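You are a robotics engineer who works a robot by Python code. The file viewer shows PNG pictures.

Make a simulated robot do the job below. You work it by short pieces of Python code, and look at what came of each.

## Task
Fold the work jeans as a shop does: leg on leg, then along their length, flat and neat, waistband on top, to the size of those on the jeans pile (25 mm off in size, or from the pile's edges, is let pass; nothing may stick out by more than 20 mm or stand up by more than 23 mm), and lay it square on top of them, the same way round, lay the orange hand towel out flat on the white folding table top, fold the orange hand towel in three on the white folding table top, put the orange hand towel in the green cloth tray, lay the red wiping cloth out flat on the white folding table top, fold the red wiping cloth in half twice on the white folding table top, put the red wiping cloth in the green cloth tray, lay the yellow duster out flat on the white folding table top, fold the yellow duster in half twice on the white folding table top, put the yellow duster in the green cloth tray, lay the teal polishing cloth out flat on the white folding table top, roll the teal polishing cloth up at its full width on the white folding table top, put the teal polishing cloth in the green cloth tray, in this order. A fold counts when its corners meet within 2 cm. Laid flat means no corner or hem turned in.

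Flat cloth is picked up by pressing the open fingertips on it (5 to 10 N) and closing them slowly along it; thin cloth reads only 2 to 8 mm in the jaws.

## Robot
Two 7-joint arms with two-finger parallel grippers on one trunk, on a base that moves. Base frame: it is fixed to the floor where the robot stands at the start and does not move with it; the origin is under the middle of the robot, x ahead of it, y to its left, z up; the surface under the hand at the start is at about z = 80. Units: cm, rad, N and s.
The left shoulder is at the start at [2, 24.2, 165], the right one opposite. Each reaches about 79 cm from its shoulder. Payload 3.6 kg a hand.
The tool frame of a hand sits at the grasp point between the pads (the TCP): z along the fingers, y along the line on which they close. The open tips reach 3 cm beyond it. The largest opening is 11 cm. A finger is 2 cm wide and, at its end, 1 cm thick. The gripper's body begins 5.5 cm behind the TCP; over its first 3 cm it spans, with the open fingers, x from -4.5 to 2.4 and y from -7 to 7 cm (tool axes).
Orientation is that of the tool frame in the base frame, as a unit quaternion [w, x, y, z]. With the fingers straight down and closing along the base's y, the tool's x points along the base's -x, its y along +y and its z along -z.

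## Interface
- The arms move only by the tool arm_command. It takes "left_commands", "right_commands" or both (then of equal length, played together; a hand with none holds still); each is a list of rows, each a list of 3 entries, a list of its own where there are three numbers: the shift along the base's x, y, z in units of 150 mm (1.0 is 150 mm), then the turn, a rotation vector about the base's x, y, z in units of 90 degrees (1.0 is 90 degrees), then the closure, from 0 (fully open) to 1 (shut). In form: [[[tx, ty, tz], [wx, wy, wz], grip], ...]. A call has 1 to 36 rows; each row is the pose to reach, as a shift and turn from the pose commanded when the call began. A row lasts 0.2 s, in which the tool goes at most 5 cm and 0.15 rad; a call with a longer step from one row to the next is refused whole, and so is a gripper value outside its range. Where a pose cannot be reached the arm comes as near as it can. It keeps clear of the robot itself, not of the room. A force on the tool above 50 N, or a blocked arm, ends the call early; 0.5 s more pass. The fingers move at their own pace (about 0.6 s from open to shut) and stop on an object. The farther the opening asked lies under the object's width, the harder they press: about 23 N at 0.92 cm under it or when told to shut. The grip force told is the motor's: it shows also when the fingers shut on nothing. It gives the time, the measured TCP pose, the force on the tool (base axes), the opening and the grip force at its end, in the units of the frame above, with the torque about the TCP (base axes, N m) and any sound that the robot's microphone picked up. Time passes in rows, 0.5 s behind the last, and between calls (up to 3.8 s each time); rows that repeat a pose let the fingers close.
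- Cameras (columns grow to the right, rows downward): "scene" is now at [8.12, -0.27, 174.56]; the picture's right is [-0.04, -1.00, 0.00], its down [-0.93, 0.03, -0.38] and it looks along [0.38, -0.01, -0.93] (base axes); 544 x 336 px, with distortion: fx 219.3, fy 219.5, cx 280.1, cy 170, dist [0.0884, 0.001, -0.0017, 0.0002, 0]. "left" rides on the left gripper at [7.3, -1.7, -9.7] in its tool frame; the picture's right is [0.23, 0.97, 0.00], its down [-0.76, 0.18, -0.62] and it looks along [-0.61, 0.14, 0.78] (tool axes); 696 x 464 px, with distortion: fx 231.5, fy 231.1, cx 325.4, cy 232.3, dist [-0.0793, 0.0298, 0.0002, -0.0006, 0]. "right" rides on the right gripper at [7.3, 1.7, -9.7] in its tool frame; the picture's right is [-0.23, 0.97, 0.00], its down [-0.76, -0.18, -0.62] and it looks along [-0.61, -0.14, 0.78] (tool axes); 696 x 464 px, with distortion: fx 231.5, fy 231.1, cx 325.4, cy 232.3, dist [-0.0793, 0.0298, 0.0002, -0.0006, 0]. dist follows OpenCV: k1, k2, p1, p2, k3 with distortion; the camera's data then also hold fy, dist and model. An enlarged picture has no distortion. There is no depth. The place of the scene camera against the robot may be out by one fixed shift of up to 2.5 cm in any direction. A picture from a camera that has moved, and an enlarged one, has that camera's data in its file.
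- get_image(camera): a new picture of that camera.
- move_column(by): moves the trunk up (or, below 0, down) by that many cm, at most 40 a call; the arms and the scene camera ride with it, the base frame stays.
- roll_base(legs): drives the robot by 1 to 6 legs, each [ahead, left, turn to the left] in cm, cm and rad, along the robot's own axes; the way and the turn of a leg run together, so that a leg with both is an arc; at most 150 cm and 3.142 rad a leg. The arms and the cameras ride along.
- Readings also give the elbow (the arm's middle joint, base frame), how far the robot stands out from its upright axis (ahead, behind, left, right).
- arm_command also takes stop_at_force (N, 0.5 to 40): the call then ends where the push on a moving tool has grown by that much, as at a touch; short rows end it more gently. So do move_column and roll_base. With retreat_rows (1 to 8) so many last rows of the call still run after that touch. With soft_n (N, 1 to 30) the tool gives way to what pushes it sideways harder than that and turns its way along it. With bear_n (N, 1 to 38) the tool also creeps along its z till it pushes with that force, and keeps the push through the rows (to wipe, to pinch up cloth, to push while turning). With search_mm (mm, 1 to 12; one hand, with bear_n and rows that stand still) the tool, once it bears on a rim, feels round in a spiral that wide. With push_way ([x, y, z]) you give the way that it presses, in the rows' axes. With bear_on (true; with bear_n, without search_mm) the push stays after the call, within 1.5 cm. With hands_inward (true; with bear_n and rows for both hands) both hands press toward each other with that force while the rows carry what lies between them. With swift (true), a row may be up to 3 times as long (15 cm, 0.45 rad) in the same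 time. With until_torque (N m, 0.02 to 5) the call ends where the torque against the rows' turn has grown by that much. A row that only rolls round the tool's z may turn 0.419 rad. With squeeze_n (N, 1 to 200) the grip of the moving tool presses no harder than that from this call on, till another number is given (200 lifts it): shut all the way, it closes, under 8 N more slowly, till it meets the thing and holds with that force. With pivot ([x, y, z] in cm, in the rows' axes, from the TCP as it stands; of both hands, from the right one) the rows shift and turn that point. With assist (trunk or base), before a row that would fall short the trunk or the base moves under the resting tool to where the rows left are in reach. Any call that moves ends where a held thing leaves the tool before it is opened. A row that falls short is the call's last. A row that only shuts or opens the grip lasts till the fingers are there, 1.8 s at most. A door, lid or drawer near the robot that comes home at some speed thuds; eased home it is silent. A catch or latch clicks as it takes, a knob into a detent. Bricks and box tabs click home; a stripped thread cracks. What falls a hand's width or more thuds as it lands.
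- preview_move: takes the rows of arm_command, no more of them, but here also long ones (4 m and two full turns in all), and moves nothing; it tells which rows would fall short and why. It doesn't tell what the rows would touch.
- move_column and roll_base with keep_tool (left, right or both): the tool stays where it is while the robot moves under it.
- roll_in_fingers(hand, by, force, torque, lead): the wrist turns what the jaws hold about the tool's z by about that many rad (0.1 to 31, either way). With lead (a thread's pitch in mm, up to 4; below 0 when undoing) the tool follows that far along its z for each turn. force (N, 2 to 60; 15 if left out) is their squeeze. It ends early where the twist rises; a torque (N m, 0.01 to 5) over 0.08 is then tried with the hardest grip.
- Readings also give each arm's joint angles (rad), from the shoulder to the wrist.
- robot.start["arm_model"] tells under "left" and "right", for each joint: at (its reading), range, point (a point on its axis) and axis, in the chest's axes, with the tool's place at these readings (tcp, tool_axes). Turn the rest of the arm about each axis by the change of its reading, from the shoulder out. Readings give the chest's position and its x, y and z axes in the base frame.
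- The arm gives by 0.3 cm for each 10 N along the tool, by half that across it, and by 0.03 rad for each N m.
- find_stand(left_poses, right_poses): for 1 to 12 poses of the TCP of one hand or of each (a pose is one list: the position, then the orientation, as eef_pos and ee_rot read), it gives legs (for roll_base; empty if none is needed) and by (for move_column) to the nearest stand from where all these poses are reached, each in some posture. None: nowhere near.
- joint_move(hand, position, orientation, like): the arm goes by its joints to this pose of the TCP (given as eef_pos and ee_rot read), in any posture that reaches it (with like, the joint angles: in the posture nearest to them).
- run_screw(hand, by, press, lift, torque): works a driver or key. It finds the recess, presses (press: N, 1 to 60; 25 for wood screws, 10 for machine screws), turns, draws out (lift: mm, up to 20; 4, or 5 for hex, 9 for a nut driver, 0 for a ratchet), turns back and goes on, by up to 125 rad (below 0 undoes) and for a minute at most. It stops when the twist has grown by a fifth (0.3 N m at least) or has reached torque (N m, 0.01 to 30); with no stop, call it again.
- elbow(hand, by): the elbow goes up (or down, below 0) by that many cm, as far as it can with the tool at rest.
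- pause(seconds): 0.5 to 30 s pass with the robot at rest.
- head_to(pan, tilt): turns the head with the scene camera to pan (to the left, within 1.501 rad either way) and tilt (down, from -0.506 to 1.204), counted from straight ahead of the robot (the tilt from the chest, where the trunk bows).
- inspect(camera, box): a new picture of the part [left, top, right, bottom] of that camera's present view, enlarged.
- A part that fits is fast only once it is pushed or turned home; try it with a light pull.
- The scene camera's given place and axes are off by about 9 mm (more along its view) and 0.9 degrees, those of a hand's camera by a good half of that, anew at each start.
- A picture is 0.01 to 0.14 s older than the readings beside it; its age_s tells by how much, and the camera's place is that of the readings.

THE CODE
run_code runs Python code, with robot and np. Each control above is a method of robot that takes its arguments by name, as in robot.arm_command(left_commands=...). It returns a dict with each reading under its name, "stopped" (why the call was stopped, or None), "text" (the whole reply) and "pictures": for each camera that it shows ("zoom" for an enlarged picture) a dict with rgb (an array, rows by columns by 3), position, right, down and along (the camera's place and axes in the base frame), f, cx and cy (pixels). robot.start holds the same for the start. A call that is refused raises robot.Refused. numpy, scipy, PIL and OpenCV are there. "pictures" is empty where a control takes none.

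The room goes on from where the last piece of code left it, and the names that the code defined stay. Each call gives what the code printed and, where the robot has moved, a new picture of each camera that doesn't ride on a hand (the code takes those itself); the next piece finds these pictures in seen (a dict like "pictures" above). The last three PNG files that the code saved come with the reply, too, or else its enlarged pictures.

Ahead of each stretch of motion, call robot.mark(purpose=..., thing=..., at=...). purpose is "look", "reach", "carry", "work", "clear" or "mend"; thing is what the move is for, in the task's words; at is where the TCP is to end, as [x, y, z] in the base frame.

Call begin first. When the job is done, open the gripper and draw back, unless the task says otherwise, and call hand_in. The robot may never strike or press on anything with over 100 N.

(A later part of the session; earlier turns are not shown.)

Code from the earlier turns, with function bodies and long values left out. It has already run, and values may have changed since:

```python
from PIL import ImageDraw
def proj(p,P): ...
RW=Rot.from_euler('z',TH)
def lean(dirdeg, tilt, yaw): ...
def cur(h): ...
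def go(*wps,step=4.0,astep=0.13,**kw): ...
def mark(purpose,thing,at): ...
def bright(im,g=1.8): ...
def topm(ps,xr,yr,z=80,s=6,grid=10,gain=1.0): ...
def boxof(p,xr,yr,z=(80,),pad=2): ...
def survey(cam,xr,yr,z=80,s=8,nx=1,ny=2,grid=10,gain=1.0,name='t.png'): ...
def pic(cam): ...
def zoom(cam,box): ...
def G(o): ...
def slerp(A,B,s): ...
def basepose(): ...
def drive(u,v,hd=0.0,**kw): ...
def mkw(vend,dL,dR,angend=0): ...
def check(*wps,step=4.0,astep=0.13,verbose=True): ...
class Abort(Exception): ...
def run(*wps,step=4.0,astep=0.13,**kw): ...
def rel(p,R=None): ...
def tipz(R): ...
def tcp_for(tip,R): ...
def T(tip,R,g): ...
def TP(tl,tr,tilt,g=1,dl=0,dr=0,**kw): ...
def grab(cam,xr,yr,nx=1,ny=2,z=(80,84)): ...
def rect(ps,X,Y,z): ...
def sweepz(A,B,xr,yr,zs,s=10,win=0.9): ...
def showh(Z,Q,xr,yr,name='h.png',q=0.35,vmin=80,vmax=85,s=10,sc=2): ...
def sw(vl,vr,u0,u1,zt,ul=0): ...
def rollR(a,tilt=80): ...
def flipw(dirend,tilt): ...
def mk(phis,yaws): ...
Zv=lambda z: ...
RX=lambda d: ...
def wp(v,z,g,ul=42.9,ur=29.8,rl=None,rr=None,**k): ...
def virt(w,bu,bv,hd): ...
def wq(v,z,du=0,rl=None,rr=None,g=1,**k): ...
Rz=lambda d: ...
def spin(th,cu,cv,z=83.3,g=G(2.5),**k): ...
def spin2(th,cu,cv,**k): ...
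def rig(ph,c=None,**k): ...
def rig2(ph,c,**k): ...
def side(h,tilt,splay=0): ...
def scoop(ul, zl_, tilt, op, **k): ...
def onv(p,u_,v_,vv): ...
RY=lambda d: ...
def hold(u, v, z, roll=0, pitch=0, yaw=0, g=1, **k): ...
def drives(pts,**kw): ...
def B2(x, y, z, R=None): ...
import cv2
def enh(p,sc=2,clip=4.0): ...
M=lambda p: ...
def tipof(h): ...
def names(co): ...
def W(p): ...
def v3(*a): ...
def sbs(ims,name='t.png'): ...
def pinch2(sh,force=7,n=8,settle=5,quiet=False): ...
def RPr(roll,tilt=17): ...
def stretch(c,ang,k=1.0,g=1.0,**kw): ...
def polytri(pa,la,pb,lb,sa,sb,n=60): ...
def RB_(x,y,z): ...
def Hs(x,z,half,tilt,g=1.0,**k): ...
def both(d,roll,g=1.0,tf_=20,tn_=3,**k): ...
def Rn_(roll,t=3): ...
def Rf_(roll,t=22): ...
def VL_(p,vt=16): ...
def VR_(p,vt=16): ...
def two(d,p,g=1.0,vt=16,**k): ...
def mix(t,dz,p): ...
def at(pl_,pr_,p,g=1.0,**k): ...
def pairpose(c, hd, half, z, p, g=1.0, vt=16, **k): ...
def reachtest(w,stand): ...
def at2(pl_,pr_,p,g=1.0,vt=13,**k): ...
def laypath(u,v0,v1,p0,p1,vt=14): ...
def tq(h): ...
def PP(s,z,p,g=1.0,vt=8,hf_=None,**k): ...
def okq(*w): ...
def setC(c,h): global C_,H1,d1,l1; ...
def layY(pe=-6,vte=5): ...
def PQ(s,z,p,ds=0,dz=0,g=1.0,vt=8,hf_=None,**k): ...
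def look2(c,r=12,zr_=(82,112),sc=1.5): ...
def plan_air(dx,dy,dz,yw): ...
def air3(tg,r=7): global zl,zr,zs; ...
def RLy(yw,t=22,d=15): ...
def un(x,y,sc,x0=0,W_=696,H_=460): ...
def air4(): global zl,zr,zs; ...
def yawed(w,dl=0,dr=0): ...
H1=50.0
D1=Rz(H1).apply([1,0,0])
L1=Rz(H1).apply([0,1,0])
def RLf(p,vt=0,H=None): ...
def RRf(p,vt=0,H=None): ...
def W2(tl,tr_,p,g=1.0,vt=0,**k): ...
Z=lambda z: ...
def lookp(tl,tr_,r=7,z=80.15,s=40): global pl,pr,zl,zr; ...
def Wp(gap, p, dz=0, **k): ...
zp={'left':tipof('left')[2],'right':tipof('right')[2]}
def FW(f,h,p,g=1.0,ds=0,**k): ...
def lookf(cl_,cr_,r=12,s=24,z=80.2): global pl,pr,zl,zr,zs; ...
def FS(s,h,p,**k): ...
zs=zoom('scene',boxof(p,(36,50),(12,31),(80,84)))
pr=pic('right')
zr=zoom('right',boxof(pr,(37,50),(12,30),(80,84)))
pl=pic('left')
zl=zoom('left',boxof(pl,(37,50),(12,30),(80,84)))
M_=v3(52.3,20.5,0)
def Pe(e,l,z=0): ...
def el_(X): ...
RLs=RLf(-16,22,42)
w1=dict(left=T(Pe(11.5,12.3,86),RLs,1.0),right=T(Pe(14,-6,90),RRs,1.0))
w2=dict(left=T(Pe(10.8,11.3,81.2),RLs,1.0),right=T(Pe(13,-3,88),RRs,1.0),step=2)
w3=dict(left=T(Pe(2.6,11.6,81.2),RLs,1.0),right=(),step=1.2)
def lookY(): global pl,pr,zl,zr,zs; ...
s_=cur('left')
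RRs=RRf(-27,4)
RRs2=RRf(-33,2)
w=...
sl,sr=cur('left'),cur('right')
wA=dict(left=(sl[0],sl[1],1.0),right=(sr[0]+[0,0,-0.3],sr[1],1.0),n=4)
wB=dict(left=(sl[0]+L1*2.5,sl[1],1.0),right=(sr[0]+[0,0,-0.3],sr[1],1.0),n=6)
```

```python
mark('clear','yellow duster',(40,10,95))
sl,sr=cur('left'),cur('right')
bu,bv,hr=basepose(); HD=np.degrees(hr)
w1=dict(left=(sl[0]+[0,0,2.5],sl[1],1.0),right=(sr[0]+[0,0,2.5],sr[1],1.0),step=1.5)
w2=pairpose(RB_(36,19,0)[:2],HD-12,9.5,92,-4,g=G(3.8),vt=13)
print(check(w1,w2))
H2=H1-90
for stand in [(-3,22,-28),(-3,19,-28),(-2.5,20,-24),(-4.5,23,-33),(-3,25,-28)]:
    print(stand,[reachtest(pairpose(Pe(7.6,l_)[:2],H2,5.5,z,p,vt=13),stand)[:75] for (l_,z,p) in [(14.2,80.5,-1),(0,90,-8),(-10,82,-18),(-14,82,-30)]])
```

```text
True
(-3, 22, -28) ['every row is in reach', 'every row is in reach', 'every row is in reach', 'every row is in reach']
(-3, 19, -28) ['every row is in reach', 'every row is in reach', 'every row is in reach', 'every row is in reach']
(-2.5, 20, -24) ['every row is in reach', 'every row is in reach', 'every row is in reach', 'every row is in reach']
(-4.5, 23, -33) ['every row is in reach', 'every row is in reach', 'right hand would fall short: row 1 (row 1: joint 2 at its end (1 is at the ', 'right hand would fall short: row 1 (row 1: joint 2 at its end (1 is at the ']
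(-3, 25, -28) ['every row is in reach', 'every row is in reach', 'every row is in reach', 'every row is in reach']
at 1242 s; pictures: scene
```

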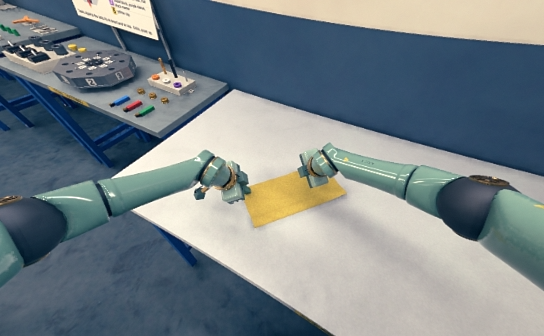

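```python
w2=pairpose(RB_(33,19.5,0)[:2],HD-13,9.5,91,-3,g=G(3.8),vt=13)
run(w1,w2)
psv=survey('scene',(26,68),(-6,36),z=80.3,s=20,nx=2,ny=2,grid=5,gain=1.1,name='c.png')
mark('reach','yellow duster',(33,19.7,83.3))
drive(-3,22,-27); print(tipof('left'),tipof('right'))
def topEL(ps,er,lr,z=80.3,s=20,gain=1.2,grid=2):
    es=np.arange(er[0],er[1],1/s); ls=np.arange(lr[1],lr[0],-1/s); E,L=np.meshgrid(es,ls,indexing='ij')
    P=M_[None,None]-E[...,None]*D1+L[...,None]*L1+Z(z); out=np.zeros(E.shape+(3,),np.uint8)
    for p in ps:
        uv=proj(p,P).astype(np.float32); H,Wd=p['rgb'].shape[:2]; m=(uv[...,0]>=1)&(uv[...,0]<Wd-2)&(uv[...,1]>=1)&(uv[...,1]<H-2)
        im=cv2.remap(np.asarray(p['rgb']).astype(np.uint8),uv[...,0],uv[...,1],cv2.INTER_CUBIC); out[m]=im[m]
    im=bright(out,gain); d=ImageDraw.Draw(im,'RGBA')
    for e in range(int(np.ceil(er[0]/grid))*grid,int(er[1])+1,grid): r=(e-er[0])*s; d.line([(0,r),(im.width,r)],fill=(255,0,0,45)); d.text((2,r),str(e),fill=(255,0,0,255))
    for l in range(int(np.ceil(lr[0]/grid))*grid,int(lr[1])+1,grid): c=(lr[1]-l)*s; d.line([(c,0),(c,im.height)],fill=(255,0,0,45)); d.text((c+2,2),str(l),fill=(255,0,0,255))
    return im
def camsEL(er,lr,z=80.3,s=24,cams=('left','right'),zz=(80,83)):
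    global CP
    CP={}; ims=[]
    for c in cams:
        p=pic(c); P=np.array([Pe(e,l,z_) for e in np.linspace(*er,5) for l in np.linspace(*lr,5) for z_ in zz]); uv=proj(p,P); uv=uv[uv[:,0]>-5000]; H,Wd=p['rgb'].shape[:2]
        b=[max(0,uv[:,0].min()),max(0,uv[:,1].min()),min(Wd,uv[:,0].max()),min(H,uv[:,1].max())]; zz_=zoom(c,b); CP[c]=zz_; ims.append(topEL([p,zz_],er,lr,z,s))
    return ims
sbs(camsEL((-3,19),(-19,19),s=22),'a.png'); sbs(camsEL((-3,19),(-19,19),s=22,cams=('scene',)),'b.png')
```

```text
> stops so far: 1
left p [12.9 32.8 93.9] z [ 0.11 -0.2  -0.97] y [0.96 0.27 0.05] F [0.2 0.7 0.6] open 3.81 gf 0.0 q [ 1.21  1.28 -1.57  2.11 -2.11  1.3   1.8 ] elb [-16.  44. 122.]
right p [18.7 13.1 94.2] z [-0.02  0.23 -0.97] y [-0.96 -0.27 -0.05] F [-0.6 -0.6  0.4] open 3.84 gf 0.1 q [ 1.12  0.07 -1.57  1.87 -2.8   1.81  3.  ] elb [ 36. -15. 111.]
base [ -3.5 -10. ] 0.504 chest [ -0.9  -8.5 127.1] stands [41.1, 29.7, 59.8, 30.3] t 1244.9 stopped None
left p [41.4 33.  93.8] z [-0.1  -0.2  -0.97] y [ 0.77 -0.63  0.05] F [ 0.1 -0.1 -0.1] open 3.81 gf 0.0 q [ 1.21  1.28 -1.57  2.11 -2.12  1.3   1.8 ] elb [ 34.  63. 122.]
right p [28.3 17.  94.1] z [ 0.18  0.14 -0.97] y [-0.77  0.63 -0.05] F [ 0.5 -0.3  0. ] open 3.84 gf 0.0 q [ 1.12  0.07 -1.57  1.87 -2.8   1.81  3.  ] elb [ 15. -13. 111.]
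base [-3.2 22.2] -0.456 chest [ -0.5  20.8 126.9] stands [41.1, 29.6, 59.8, 30.3] t 1248.0 stopped None
[41.05040582 32.4151838  90.91816422] [28.83924192 17.40895707 91.17140058]
at 1248 s; pictures: scene, c.png, a.png, b.png
```

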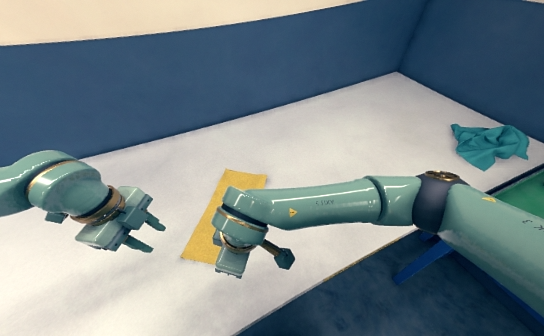

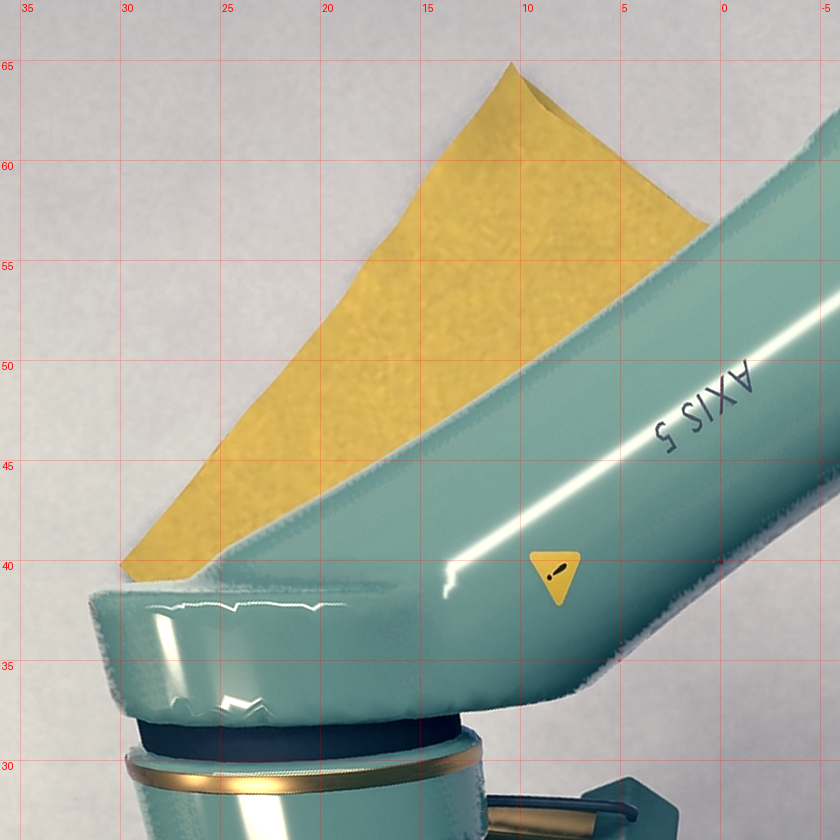

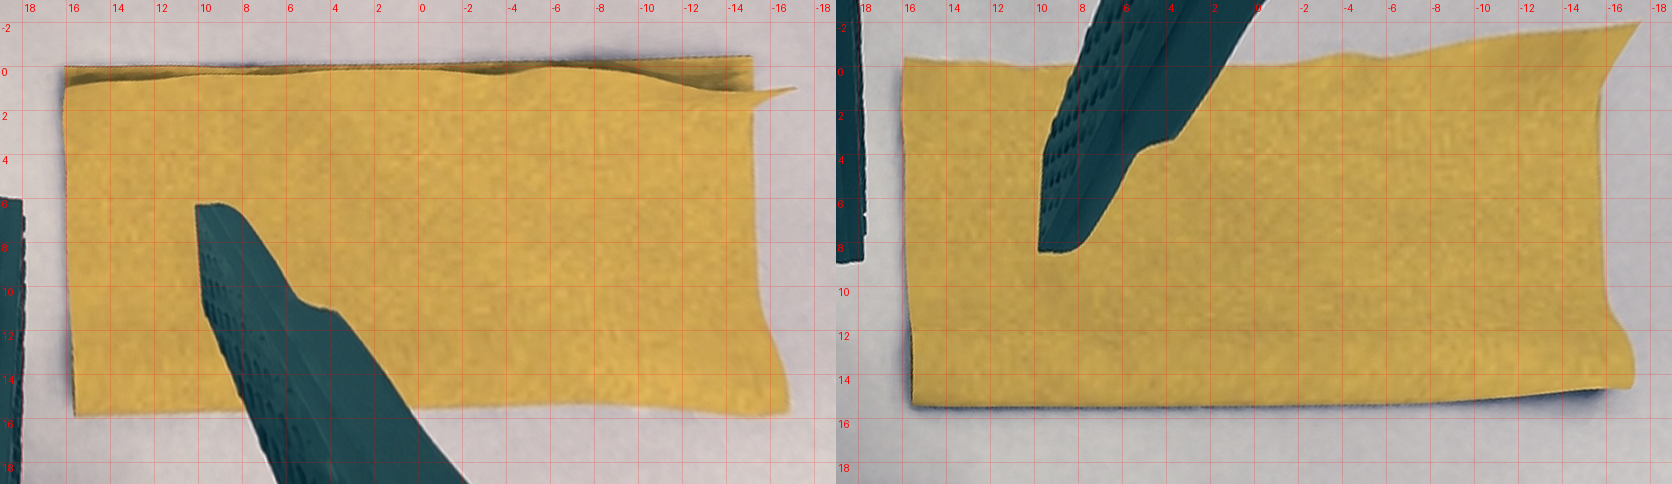

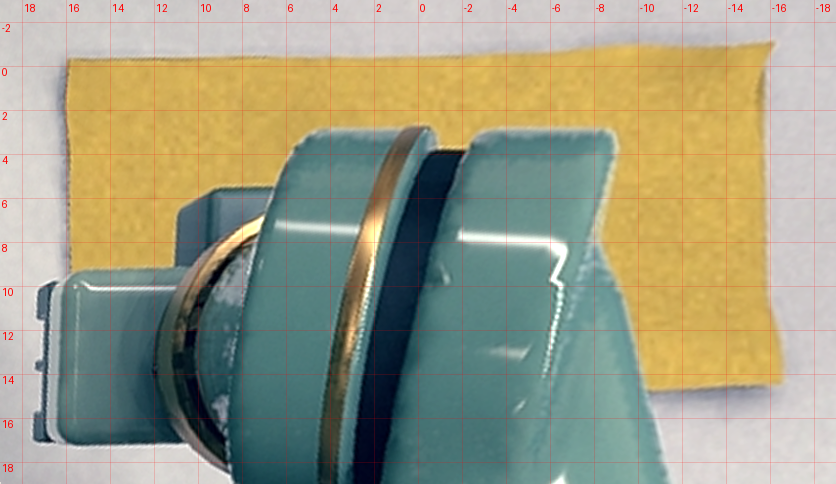

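```python
H2=H1-90; D2=-L1; OP=3.8; HR=H2+7; VT=11
def RL2(p,vt=None,H=None): return Rz(H2 if H is None else H)*RY(p)*lean(-90,VT if vt is None else vt,270)
def RR2(p,vt=None,H=None): return Rz(HR if H is None else H)*RY(p)*lean(90,VT if vt is None else vt,90)
cl=Pe(2.0,16.05+0.35-OP/2); cr=Pe(13.2,15.8+0.4-OP/2); DR=Rz(HR).apply([1,0,0])
def Wp2(gap,pl_,pr_=None,dz=0,**k):
    o={}; pr_=pl_ if pr_ is None else pr_
    for h,c,Dd,Rf in(('left',cl,D2,RL2(pl_)),('right',cr,DR,RR2(pr_))):
        inner=c+Dd*(OP/2+0.3)+Z(zp[h]); ax=Rf.as_matrix()[:,1]*(1 if h=='left' else -1)
        o[h]=T(inner-ax*(gap/2+0.3)+Z(dz),Rf,G(gap) if gap>0 else 1.0)
    o.update(k); return o
zp={'left':80.9,'right':80.9}
run(Wp2(OP,-1.5,dz=3,step=2.5),Wp2(OP,-1.5,dz=0.3,step=1.3))
def mom(n=10):
    acc={'left':[],'right':[]}
    for i in range(n):
        r=robot.get_image(camera='left')
        for h in acc: acc[h].append(np.r_[RW.inv().apply(r[h+'_contact_force']),RW.inv().apply(r[h+'_moment'])])
    return {h:np.mean(acc[h],0) for h in acc}
try:
    m0=mom(6); print(m0)
except Exception as e: print('no readings',e)
print(tipof('left'),tipof('right'),el_(tipof('left')),el_(tipof('right')))
ims=camsEL((-3,8),(9,20),s=50,cams=('left',))+camsEL((8,19),(9,20),s=50,cams=('right',)); sbs(ims,'b.png')
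```

```text
> stops so far: 1
left p [40.  28.7 84.1] z [-0.1  -0.16 -0.98] y [ 0.77 -0.64  0.03] F [-0.2 -0.2  0.7] open 3.81 gf 0.1 q [ 1.03  1.02 -1.62  1.9  -2.28  1.18  1.95] elb [ 37.  57. 116.]
right p [32.5 19.1 84.2] z [ 0.12  0.15 -0.98] y [-0.84  0.54 -0.02] F [-0.2  0.5  0.1] open 3.84 gf 0.0 q [ 0.96 -0.08 -1.6   1.4  -2.74  1.55  2.76] elb [ 14.  -7. 107.]
base [-3.2 22.2] -0.456 chest [ -0.5  20.8 126.9] stands [42.1, 29.6, 55.9, 29.9] t 1249.9 stopped None
no readings 'left_contact_force'
[39.6802857  28.18056827 81.12719636] [32.88713392 19.53273514 81.23595095] [ 2.2 14.6  1.1] [13.2 14.2  1.2]
at 1250 s; pictures: scene, b.png
```

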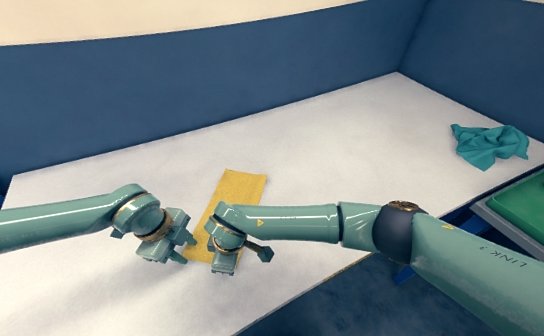

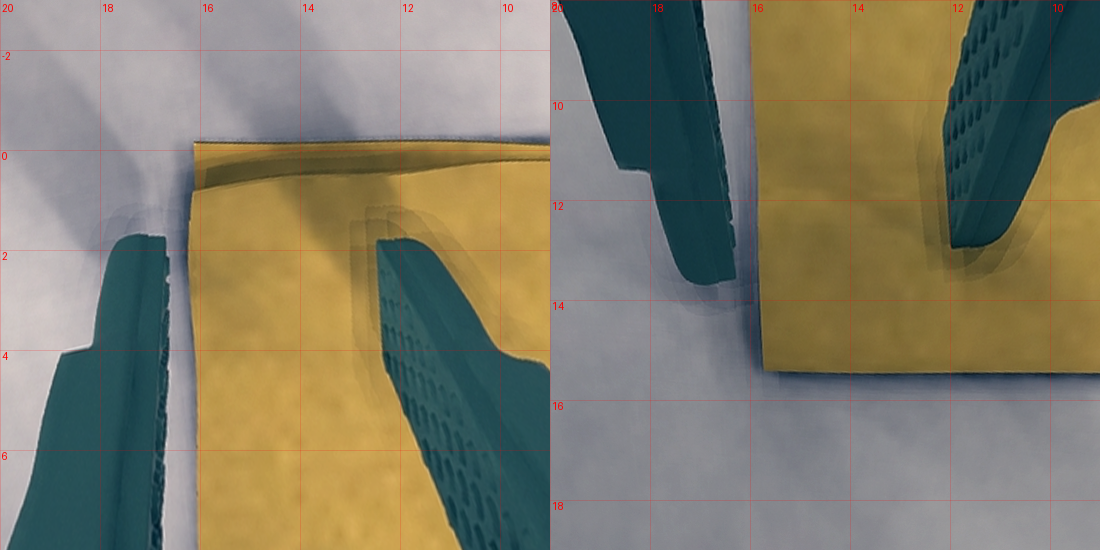

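```python
zp={'left':80.65,'right':80.65}
go(Wp2(OP,-1.8,n=6),Wp2(OP-1.5,-1.8,n=9),bear_n=7); print(el_(tipof('left')),el_(tipof('right')),tq('left')@D1,tq('right')@D1)
def lookc(r=4):
    global zl,zr
    tl,tr_=tipof('left'),tipof('right'); pl=pic('left'); pr=pic('right')
    zl=zoom('left',boxof(pl,(tl[0]-r,tl[0]+r),(tl[1]-r,tl[1]+r),(80,82.5))); zr=zoom('right',boxof(pr,(tr_[0]-r,tr_[0]+r),(tr_[1]-r,tr_[1]+r),(80,82.5)))
    sbs([enh(zl,1.3,2.5),enh(zr,1.3,2.5)],'a.png')
lookc()
```

```text
> stops so far: 1
left p [40.7 28.3 83.4] z [-0.1  -0.17 -0.98] y [ 0.76 -0.65  0.03] F [-0.7 -0.1  4.9] open 2.35 gf 2.9 q [ 1.02  0.99 -1.61  1.85 -2.27  1.17  1.92] elb [ 37.  57. 115.]
right p [33.2 18.9 83.2] z [ 0.13  0.15 -0.98] y [-0.84  0.54 -0.03] F [-1.5  0.5  7.6] open 2.46 gf 1.6 q [ 0.95 -0.09 -1.6   1.35 -2.75  1.51  2.74] elb [ 14.  -7. 107.]
base [-3.2 22.2] -0.456 chest [ -0.6  20.6 127. ] stands [42.9, 29.6, 55.3, 30.0] t 1258.5 stopped None
[ 2.1 13.8  0.5] [13.  13.6  0.3] -0.034530874447256686 -0.026160332486492986
at 1258 s; pictures: scene, a.png
```

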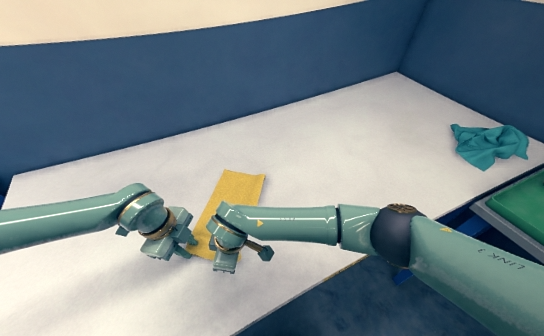

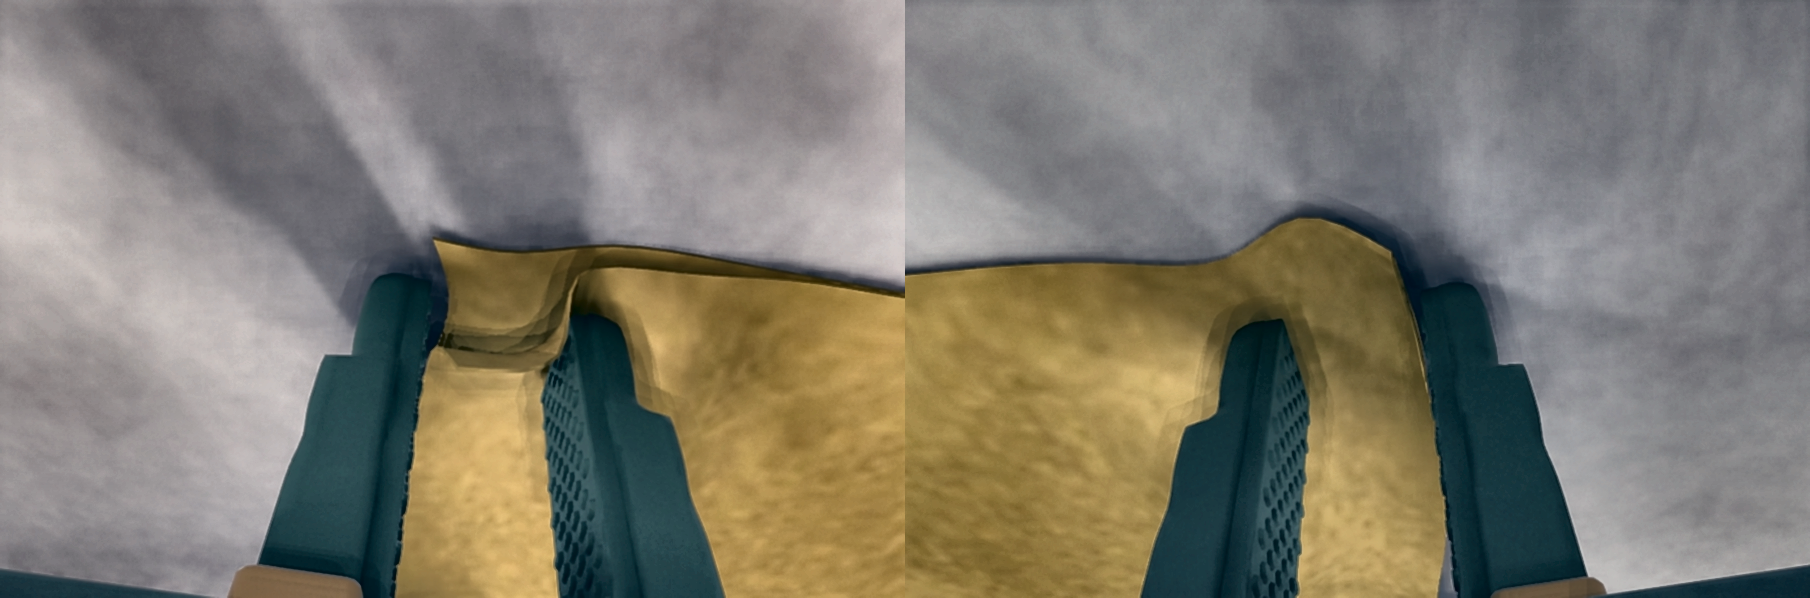

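```python
sbs(camsEL((-3,19),(-19,19),s=22),'a.png'); sbs(camsEL((-3,19),(-19,19),s=22,cams=('scene',)),'b.png')
p=pic('scene'); zs=zoom('scene',boxof(p,(29,44),(14,32),(80,83))); sbs([enh(zs,1.6,3)],'c.png')
```

```text
at 1258 s; pictures: a.png, b.png, c.png
```

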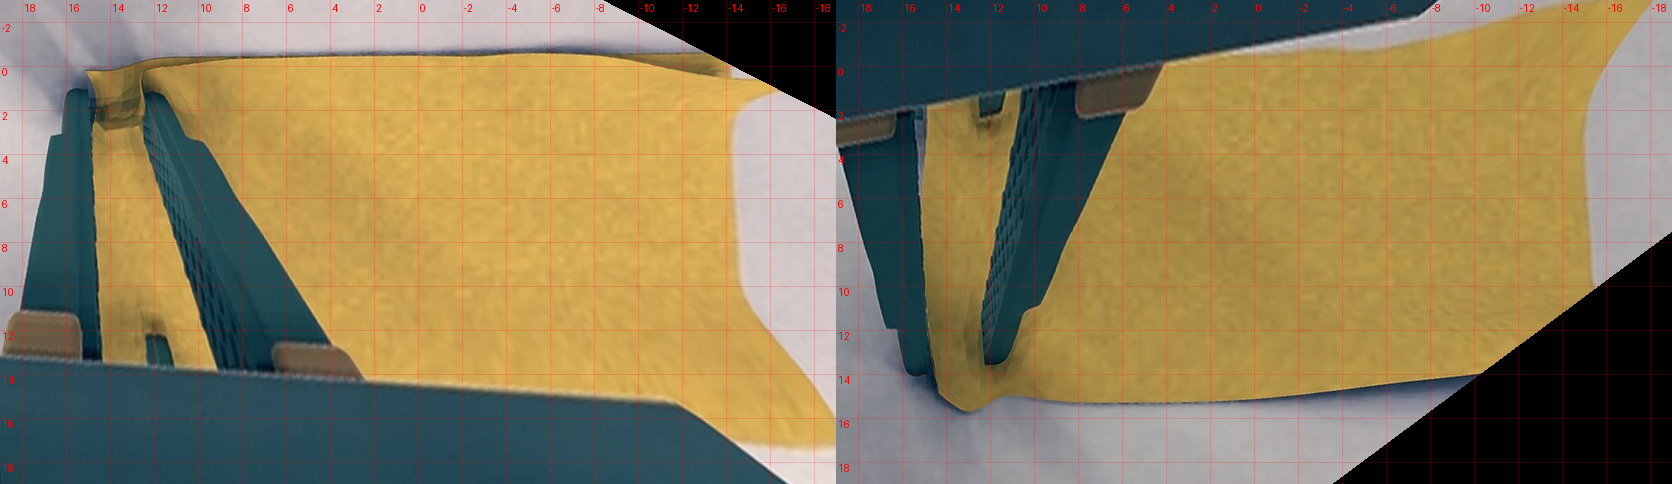

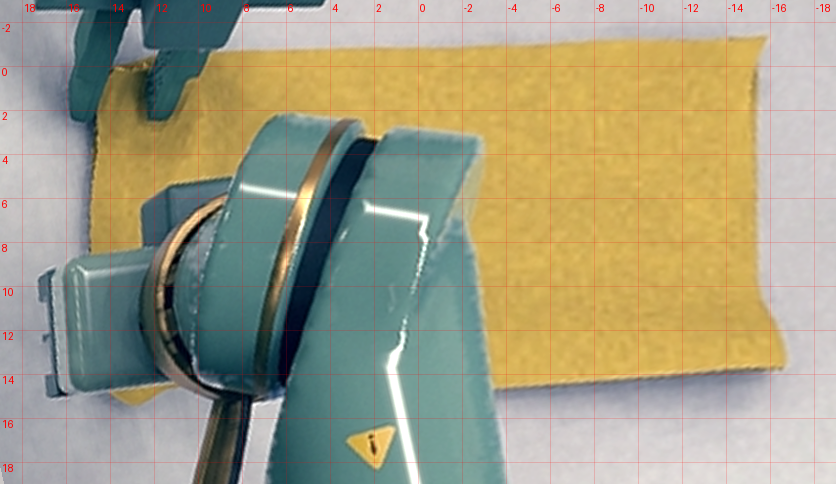

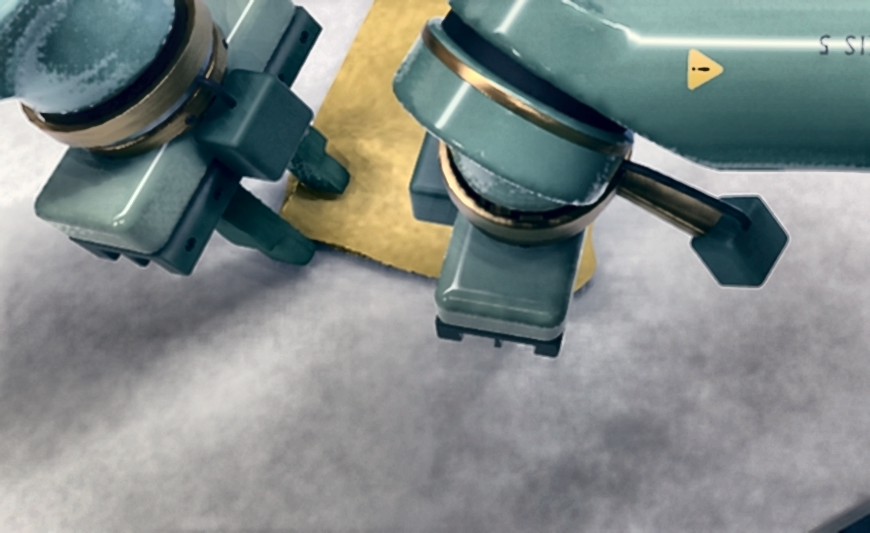

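```python
zp={'left':tipof('left')[2]+0.05,'right':tipof('right')[2]+0.05}
go(Wp2(0.4,-1.0,n=9),Wp2(0,-1.0,n=3),bear_n=7); print(el_(tipof('left')),el_(tipof('right'))); lookc()
```

```text
> stops so far: 1
left p [41.6 27.5 83.3] z [-0.11 -0.16 -0.98] y [ 0.77 -0.64  0.02] F [-3.8 -0.2  8.3] open 0.18 gf 22.8 q [ 1.03  0.95 -1.6   1.8  -2.24  1.19  1.88] elb [ 37.  56. 115.]
right p [34.  18.2 83.3] z [ 0.12  0.15 -0.98] y [-0.84  0.55 -0.02] F [0.7 3.4 7.6] open 0.22 gf 23.1 q [ 0.96 -0.09 -1.58  1.31 -2.72  1.51  2.7 ] elb [ 14.  -7. 107.]
base [-3.2 22.2] -0.456 chest [ -0.6  20.6 127. ] stands [44.2, 29.6, 54.5, 30.0] t 1261.6 stopped None
[ 2.1 12.6  0.3] [12.9 12.5  0.3]
at 1262 s; pictures: scene, a.png
```

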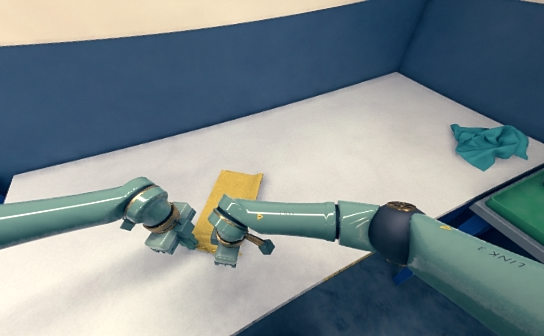

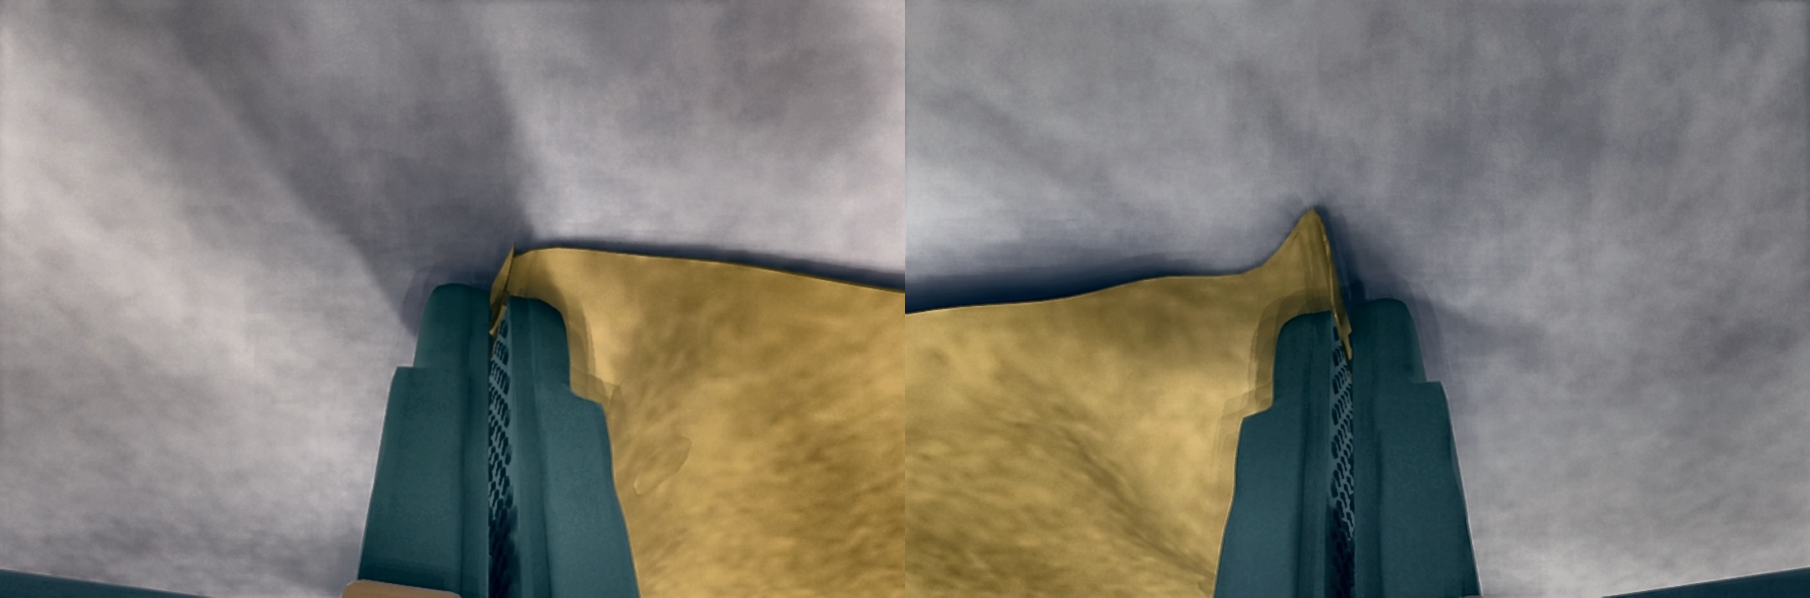

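```python
mark('work','yellow duster',Pe(13,-8.6,85))
def F2(s,h,p,g=1.0,de=0,**k):
    f=np.clip((s-3.5)/21,0,1); e0=-0.35*f+de
    return dict(left=T(Pe(2.1+e0+0.1*min(1,f*4),16-s,80+h),RL2(p),g),right=T(Pe(12.9+e0,16-s,80+h),RR2(p,H=HR-10*f),g),**k)
FP2=[F2(3.7,2.5,-1,step=1.2),F2(7,7.5,-3,step=1.8),F2(12,10.5,-6,step=2),F2(16,10.7,-9,step=2),F2(20.3,6.7,-12,step=1.6),F2(24.5,2.3,-15,step=1.4)]
print(check(*FP2,F2(30,2.3,-30)))
run(*FP2[:4])
pl=pic('left'); pr=pic('right'); zl=zoom('left',[230,40,480,250]); zr=zoom('right',[200,40,450,250]); sbs([enh(zl,1.3,2.5),enh(zr,1.3,2.5)],'a.png')
sbs(camsEL((-3,19),(-19,12),s=24,cams=('scene',)),'b.png')
```

```text
True
  > stops so far: 1
left p [51.2 19.8 93.3] z [-0.   -0.23 -0.97] y [ 0.76 -0.63  0.15] F [-0.5 -2.3 -0.4] open 0.18 gf 23.4 q [ 1.26  0.81 -1.48  1.63 -2.17  1.37  1.74] elb [ 40.  51. 118.]
right p [43.7 10.5 93.2] z [ 0.23  0.06 -0.97] y [-0.77  0.62 -0.15] F [ 0.6  1.5 -0.2] open 0.21 gf 22.6 q [ 1.21 -0.05 -1.47  1.26 -2.66  1.61  2.61] elb [ 18. -10. 114.]
base [-3.2 22.2] -0.456 chest [ -0.5  20.7 126.8] stands [55.4, 29.6, 51.6, 29.8] t 1264.4 stopped None
at 1264 s; pictures: scene, a.png, b.png
```

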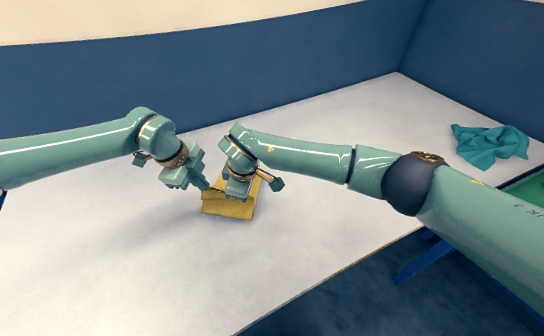

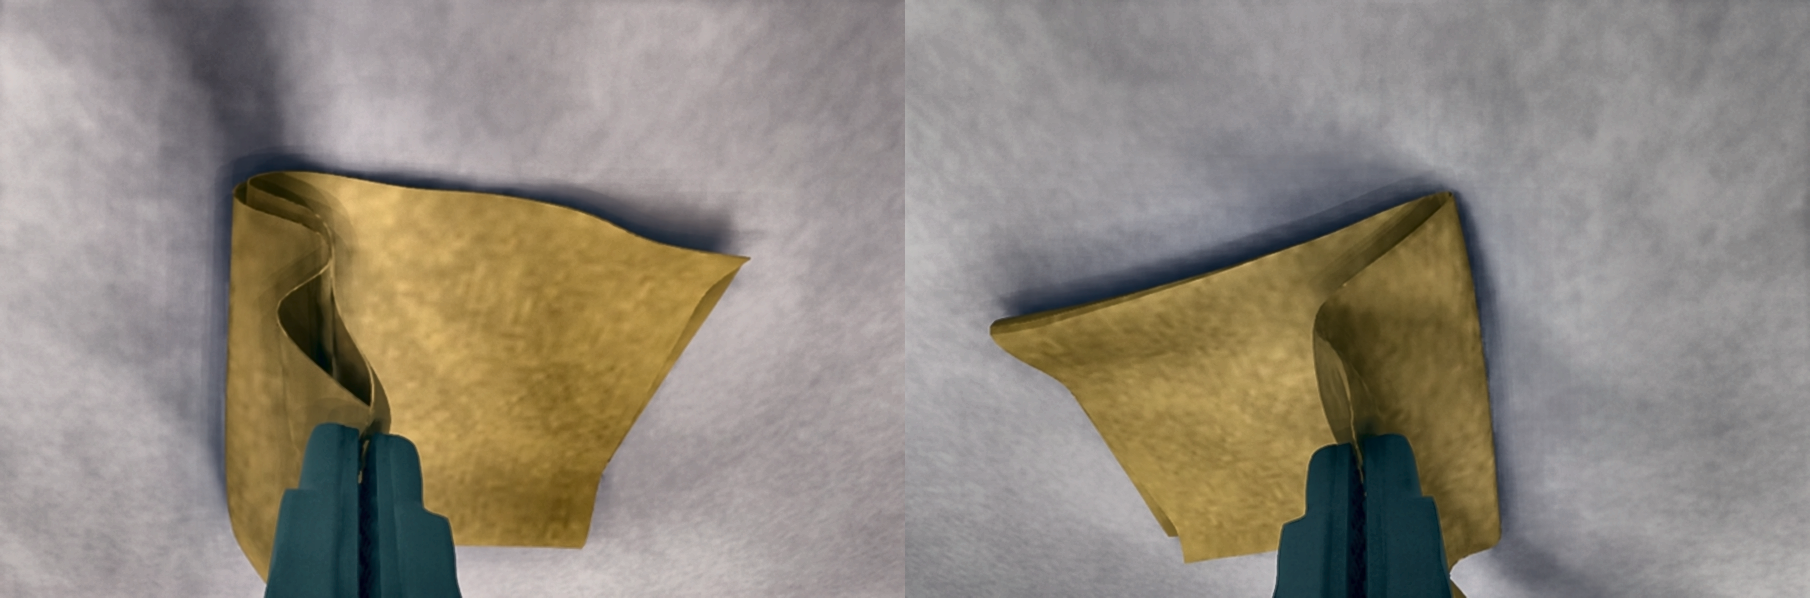

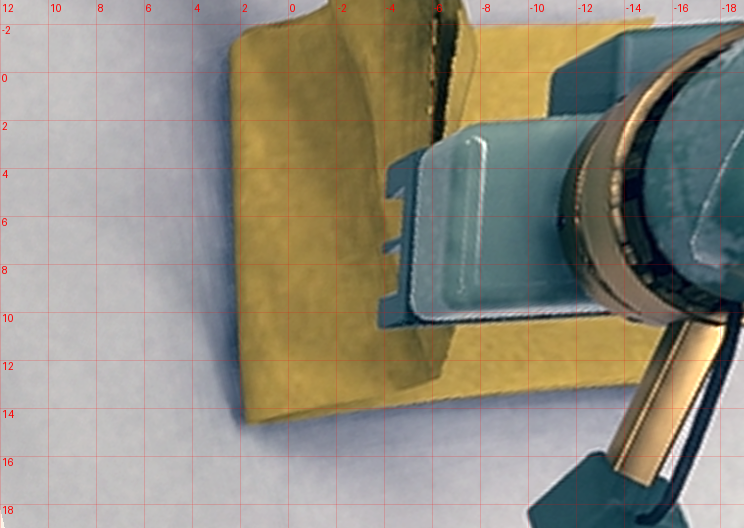

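```python
sbs(camsEL((-6,19),(-19,6),s=28),'a.png')
```

```text
at 1264 s; pictures: a.png
```

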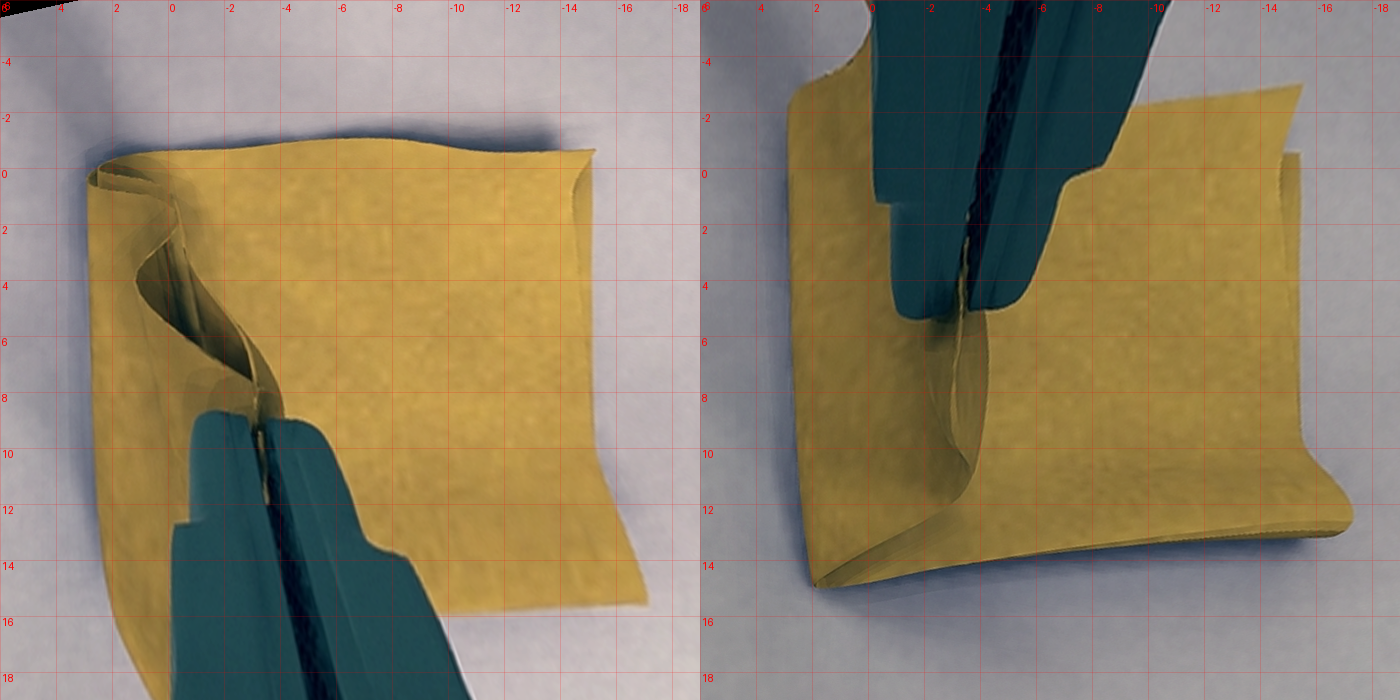

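```python
def F3(s,h,p,g=1.0,e0=-0.9,dsr=0,**k):
    return dict(left=T(Pe(2.2+e0,16-s,80+h),RL2(p),g),right=T(Pe(12.6+e0,16-s-dsr,80+h),RR2(p,H=H2),g),**k)
run(F3(20.5,6.7,-12,e0=-0.6,step=1.6),F3(24.7,2.4,-15,step=1.4)); print(el_(tipof('left')),el_(tipof('right')))
sbs(camsEL((-6,19),(-19,6),s=28),'a.png')
pl=pic('left'); pr=pic('right'); zl=zoom('left',[200,60,480,260]); zr=zoom('right',[190,60,470,260]); sbs([enh(zl,1.3,2.5),enh(zr,1.3,2.5)],'b.png')
p=pic('scene'); zs=zoom('scene',boxof(p,(42,66),(-2,24),(80,84))); sbs([enh(zs,1.6,3)],'c.png')
```

```text
> stops so far: 1
left p [57.8 14.8 85.3] z [ 0.07 -0.31 -0.95] y [ 0.74 -0.62  0.26] F [-0.4 -0.1  0.7] open 0.18 gf 23.0 q [ 1.14  0.53 -1.42  1.09 -2.1   1.12  1.52] elb [ 40.  42. 113.]
right p [50.2  6.  85.3] z [ 0.32 -0.02 -0.95] y [-0.74  0.62 -0.27] F [-1.   0.5 -0.4] open 0.21 gf 23.5 q [ 1.15 -0.26 -1.51  0.6  -2.53  1.18  2.46] elb [ 19.  -3. 113.]
base [-3.2 22.2] -0.456 chest [ -0.5  20.7 126.8] stands [62.8, 29.6, 44.5, 30.7] t 1266.7 stopped None
[ 1.4 -8.7  2.4] [11.9 -8.5  2.5]
at 1267 s; pictures: scene, a.png, b.png, c.png
```

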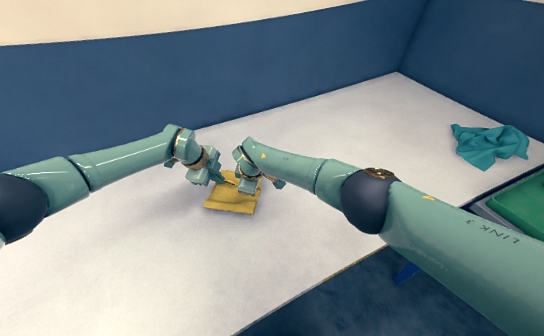

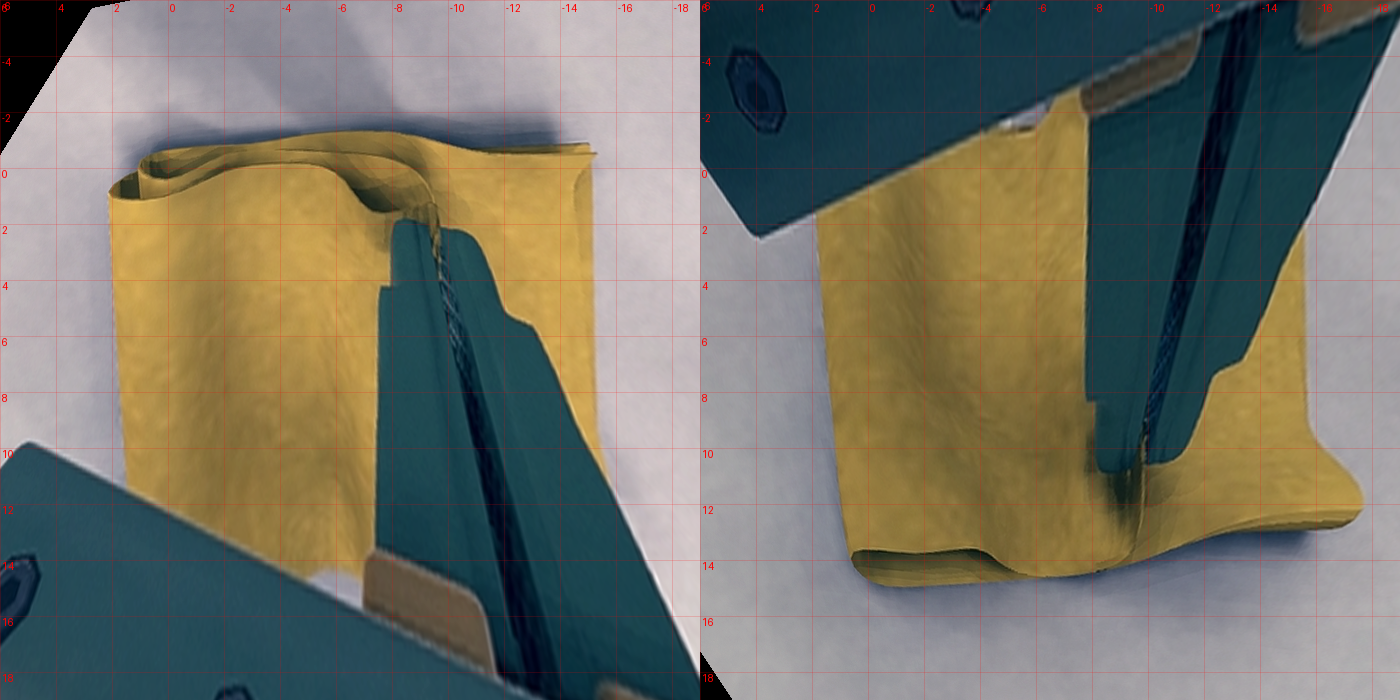

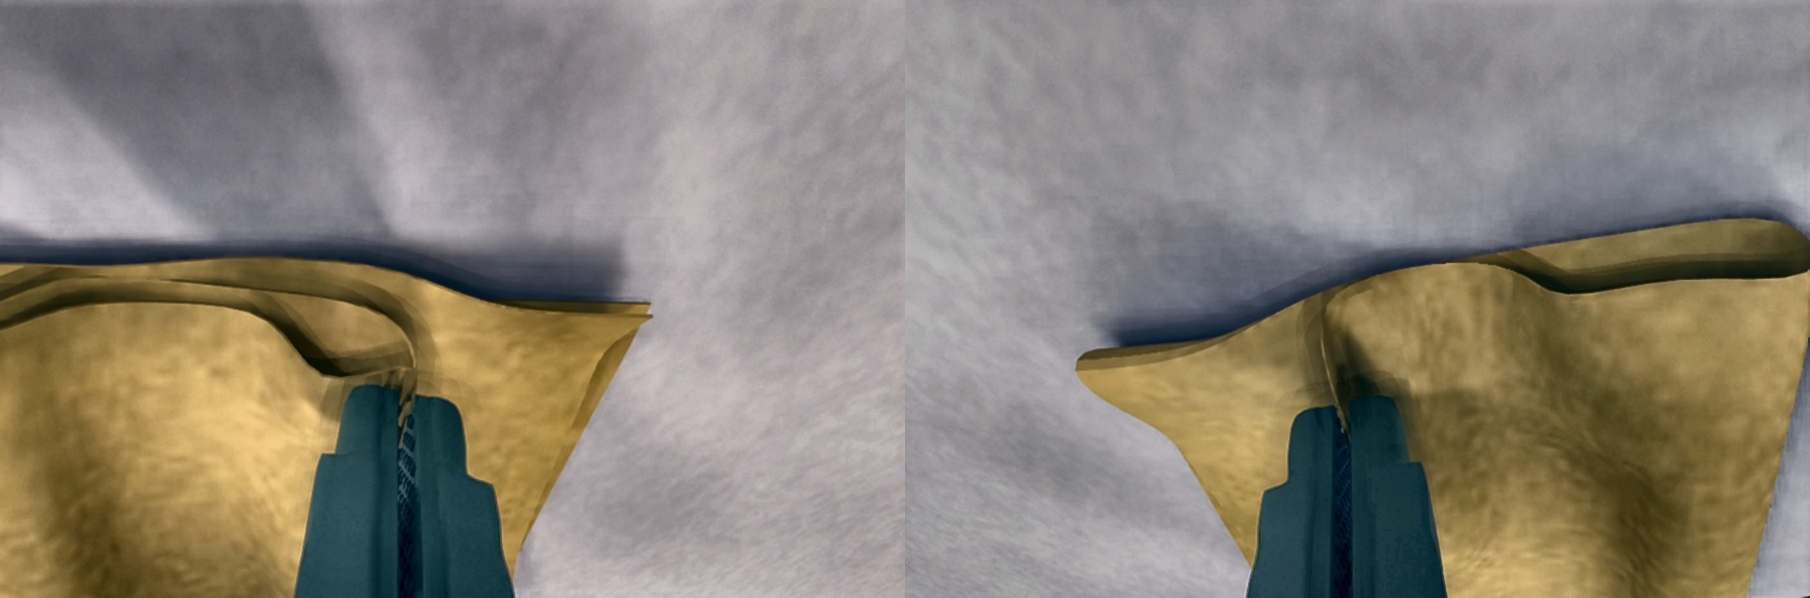

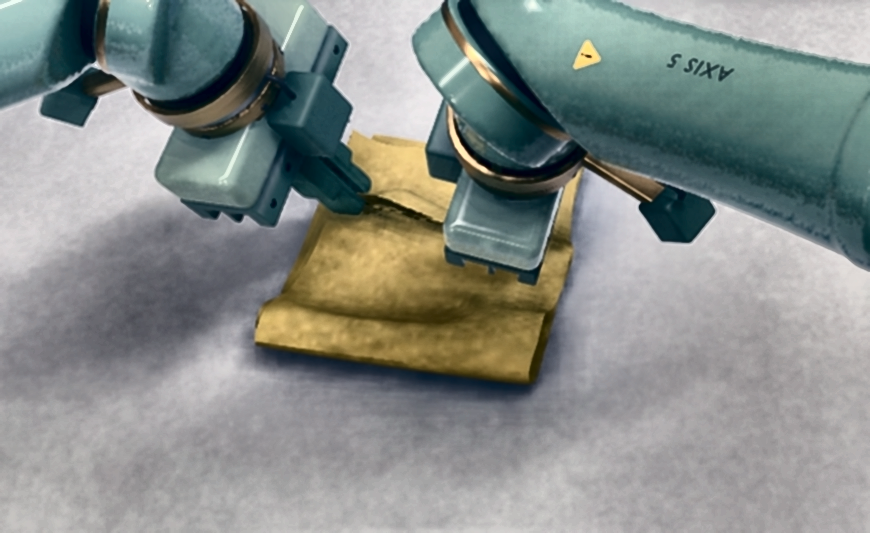

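```python
w0=F3(25.7,1.9,-20,dsr=0.8,step=0.8)
w1=F3(25.7+1.3,1.95,-23,g=G(3.2),dsr=0.8,n=4); w2=F3(25.7+5.6,2.1,-33,g=G(3.2),dsr=0.2,step=1.3); w3=F3(25.7+6,7,-33,g=G(3.2),step=2.5)
w4=pairpose(Pe(6.5,-6)[:2],H2,11,91,-15,g=G(3.2),vt=13)
print(check(w0,w1,w2,w3,w4)); run(w0,w1,w2,w3,w4)
sbs(camsEL((-6,19),(-19,6),s=28,z=80.6),'a.png'); sbs(camsEL((-6,19),(-19,6),s=28,z=80.6,cams=('scene',)),'c.png')
pl=pic('left'); zl=zoom('left',boxof(pl,(46,68),(4,24),(80,82))); pr=pic('right'); zr=zoom('right',boxof(pr,(42,66),(-2,16),(80,82))); sbs([enh(zl,1.3,2.5),enh(zr,1.3,2.5)],'b.png')
```

```text
PREVIEW(15 rows): right hand would fall short: row 9, 10 (row 9: joint 2 at its end (1 is at the shoulder); short by 1.2 cm and 0.052 rad; another posture of the arm reaches the last pose; with assist the robot looks for a place from which the rows are in reach)
False
PREVIEW(15 rows): right hand would fall short: row 9, 10 (row 9: joint 2 at its end (1 is at the shoulder); short by 1.2 cm and 0.052 rad; another posture of the arm reaches the last pose; with assist the robot looks for a place from which the rows are in reach)
Traceback (most recent call last):
  File "code398", line 4, in <module>
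    print(check(w0,w1,w2,w3,w4)); run(w0,w1,w2,w3,w4)
                                  ~~~^^^^^^^^^^^^^^^^
  File "code52", line 12, in run
    if not check(*wps,step=step,astep=astep): raise Abort('preview')
                                              ^^^^^^^^^^^^^^^^^^^^^^
Abort: preview
at 1267 s; pictures: scene
```

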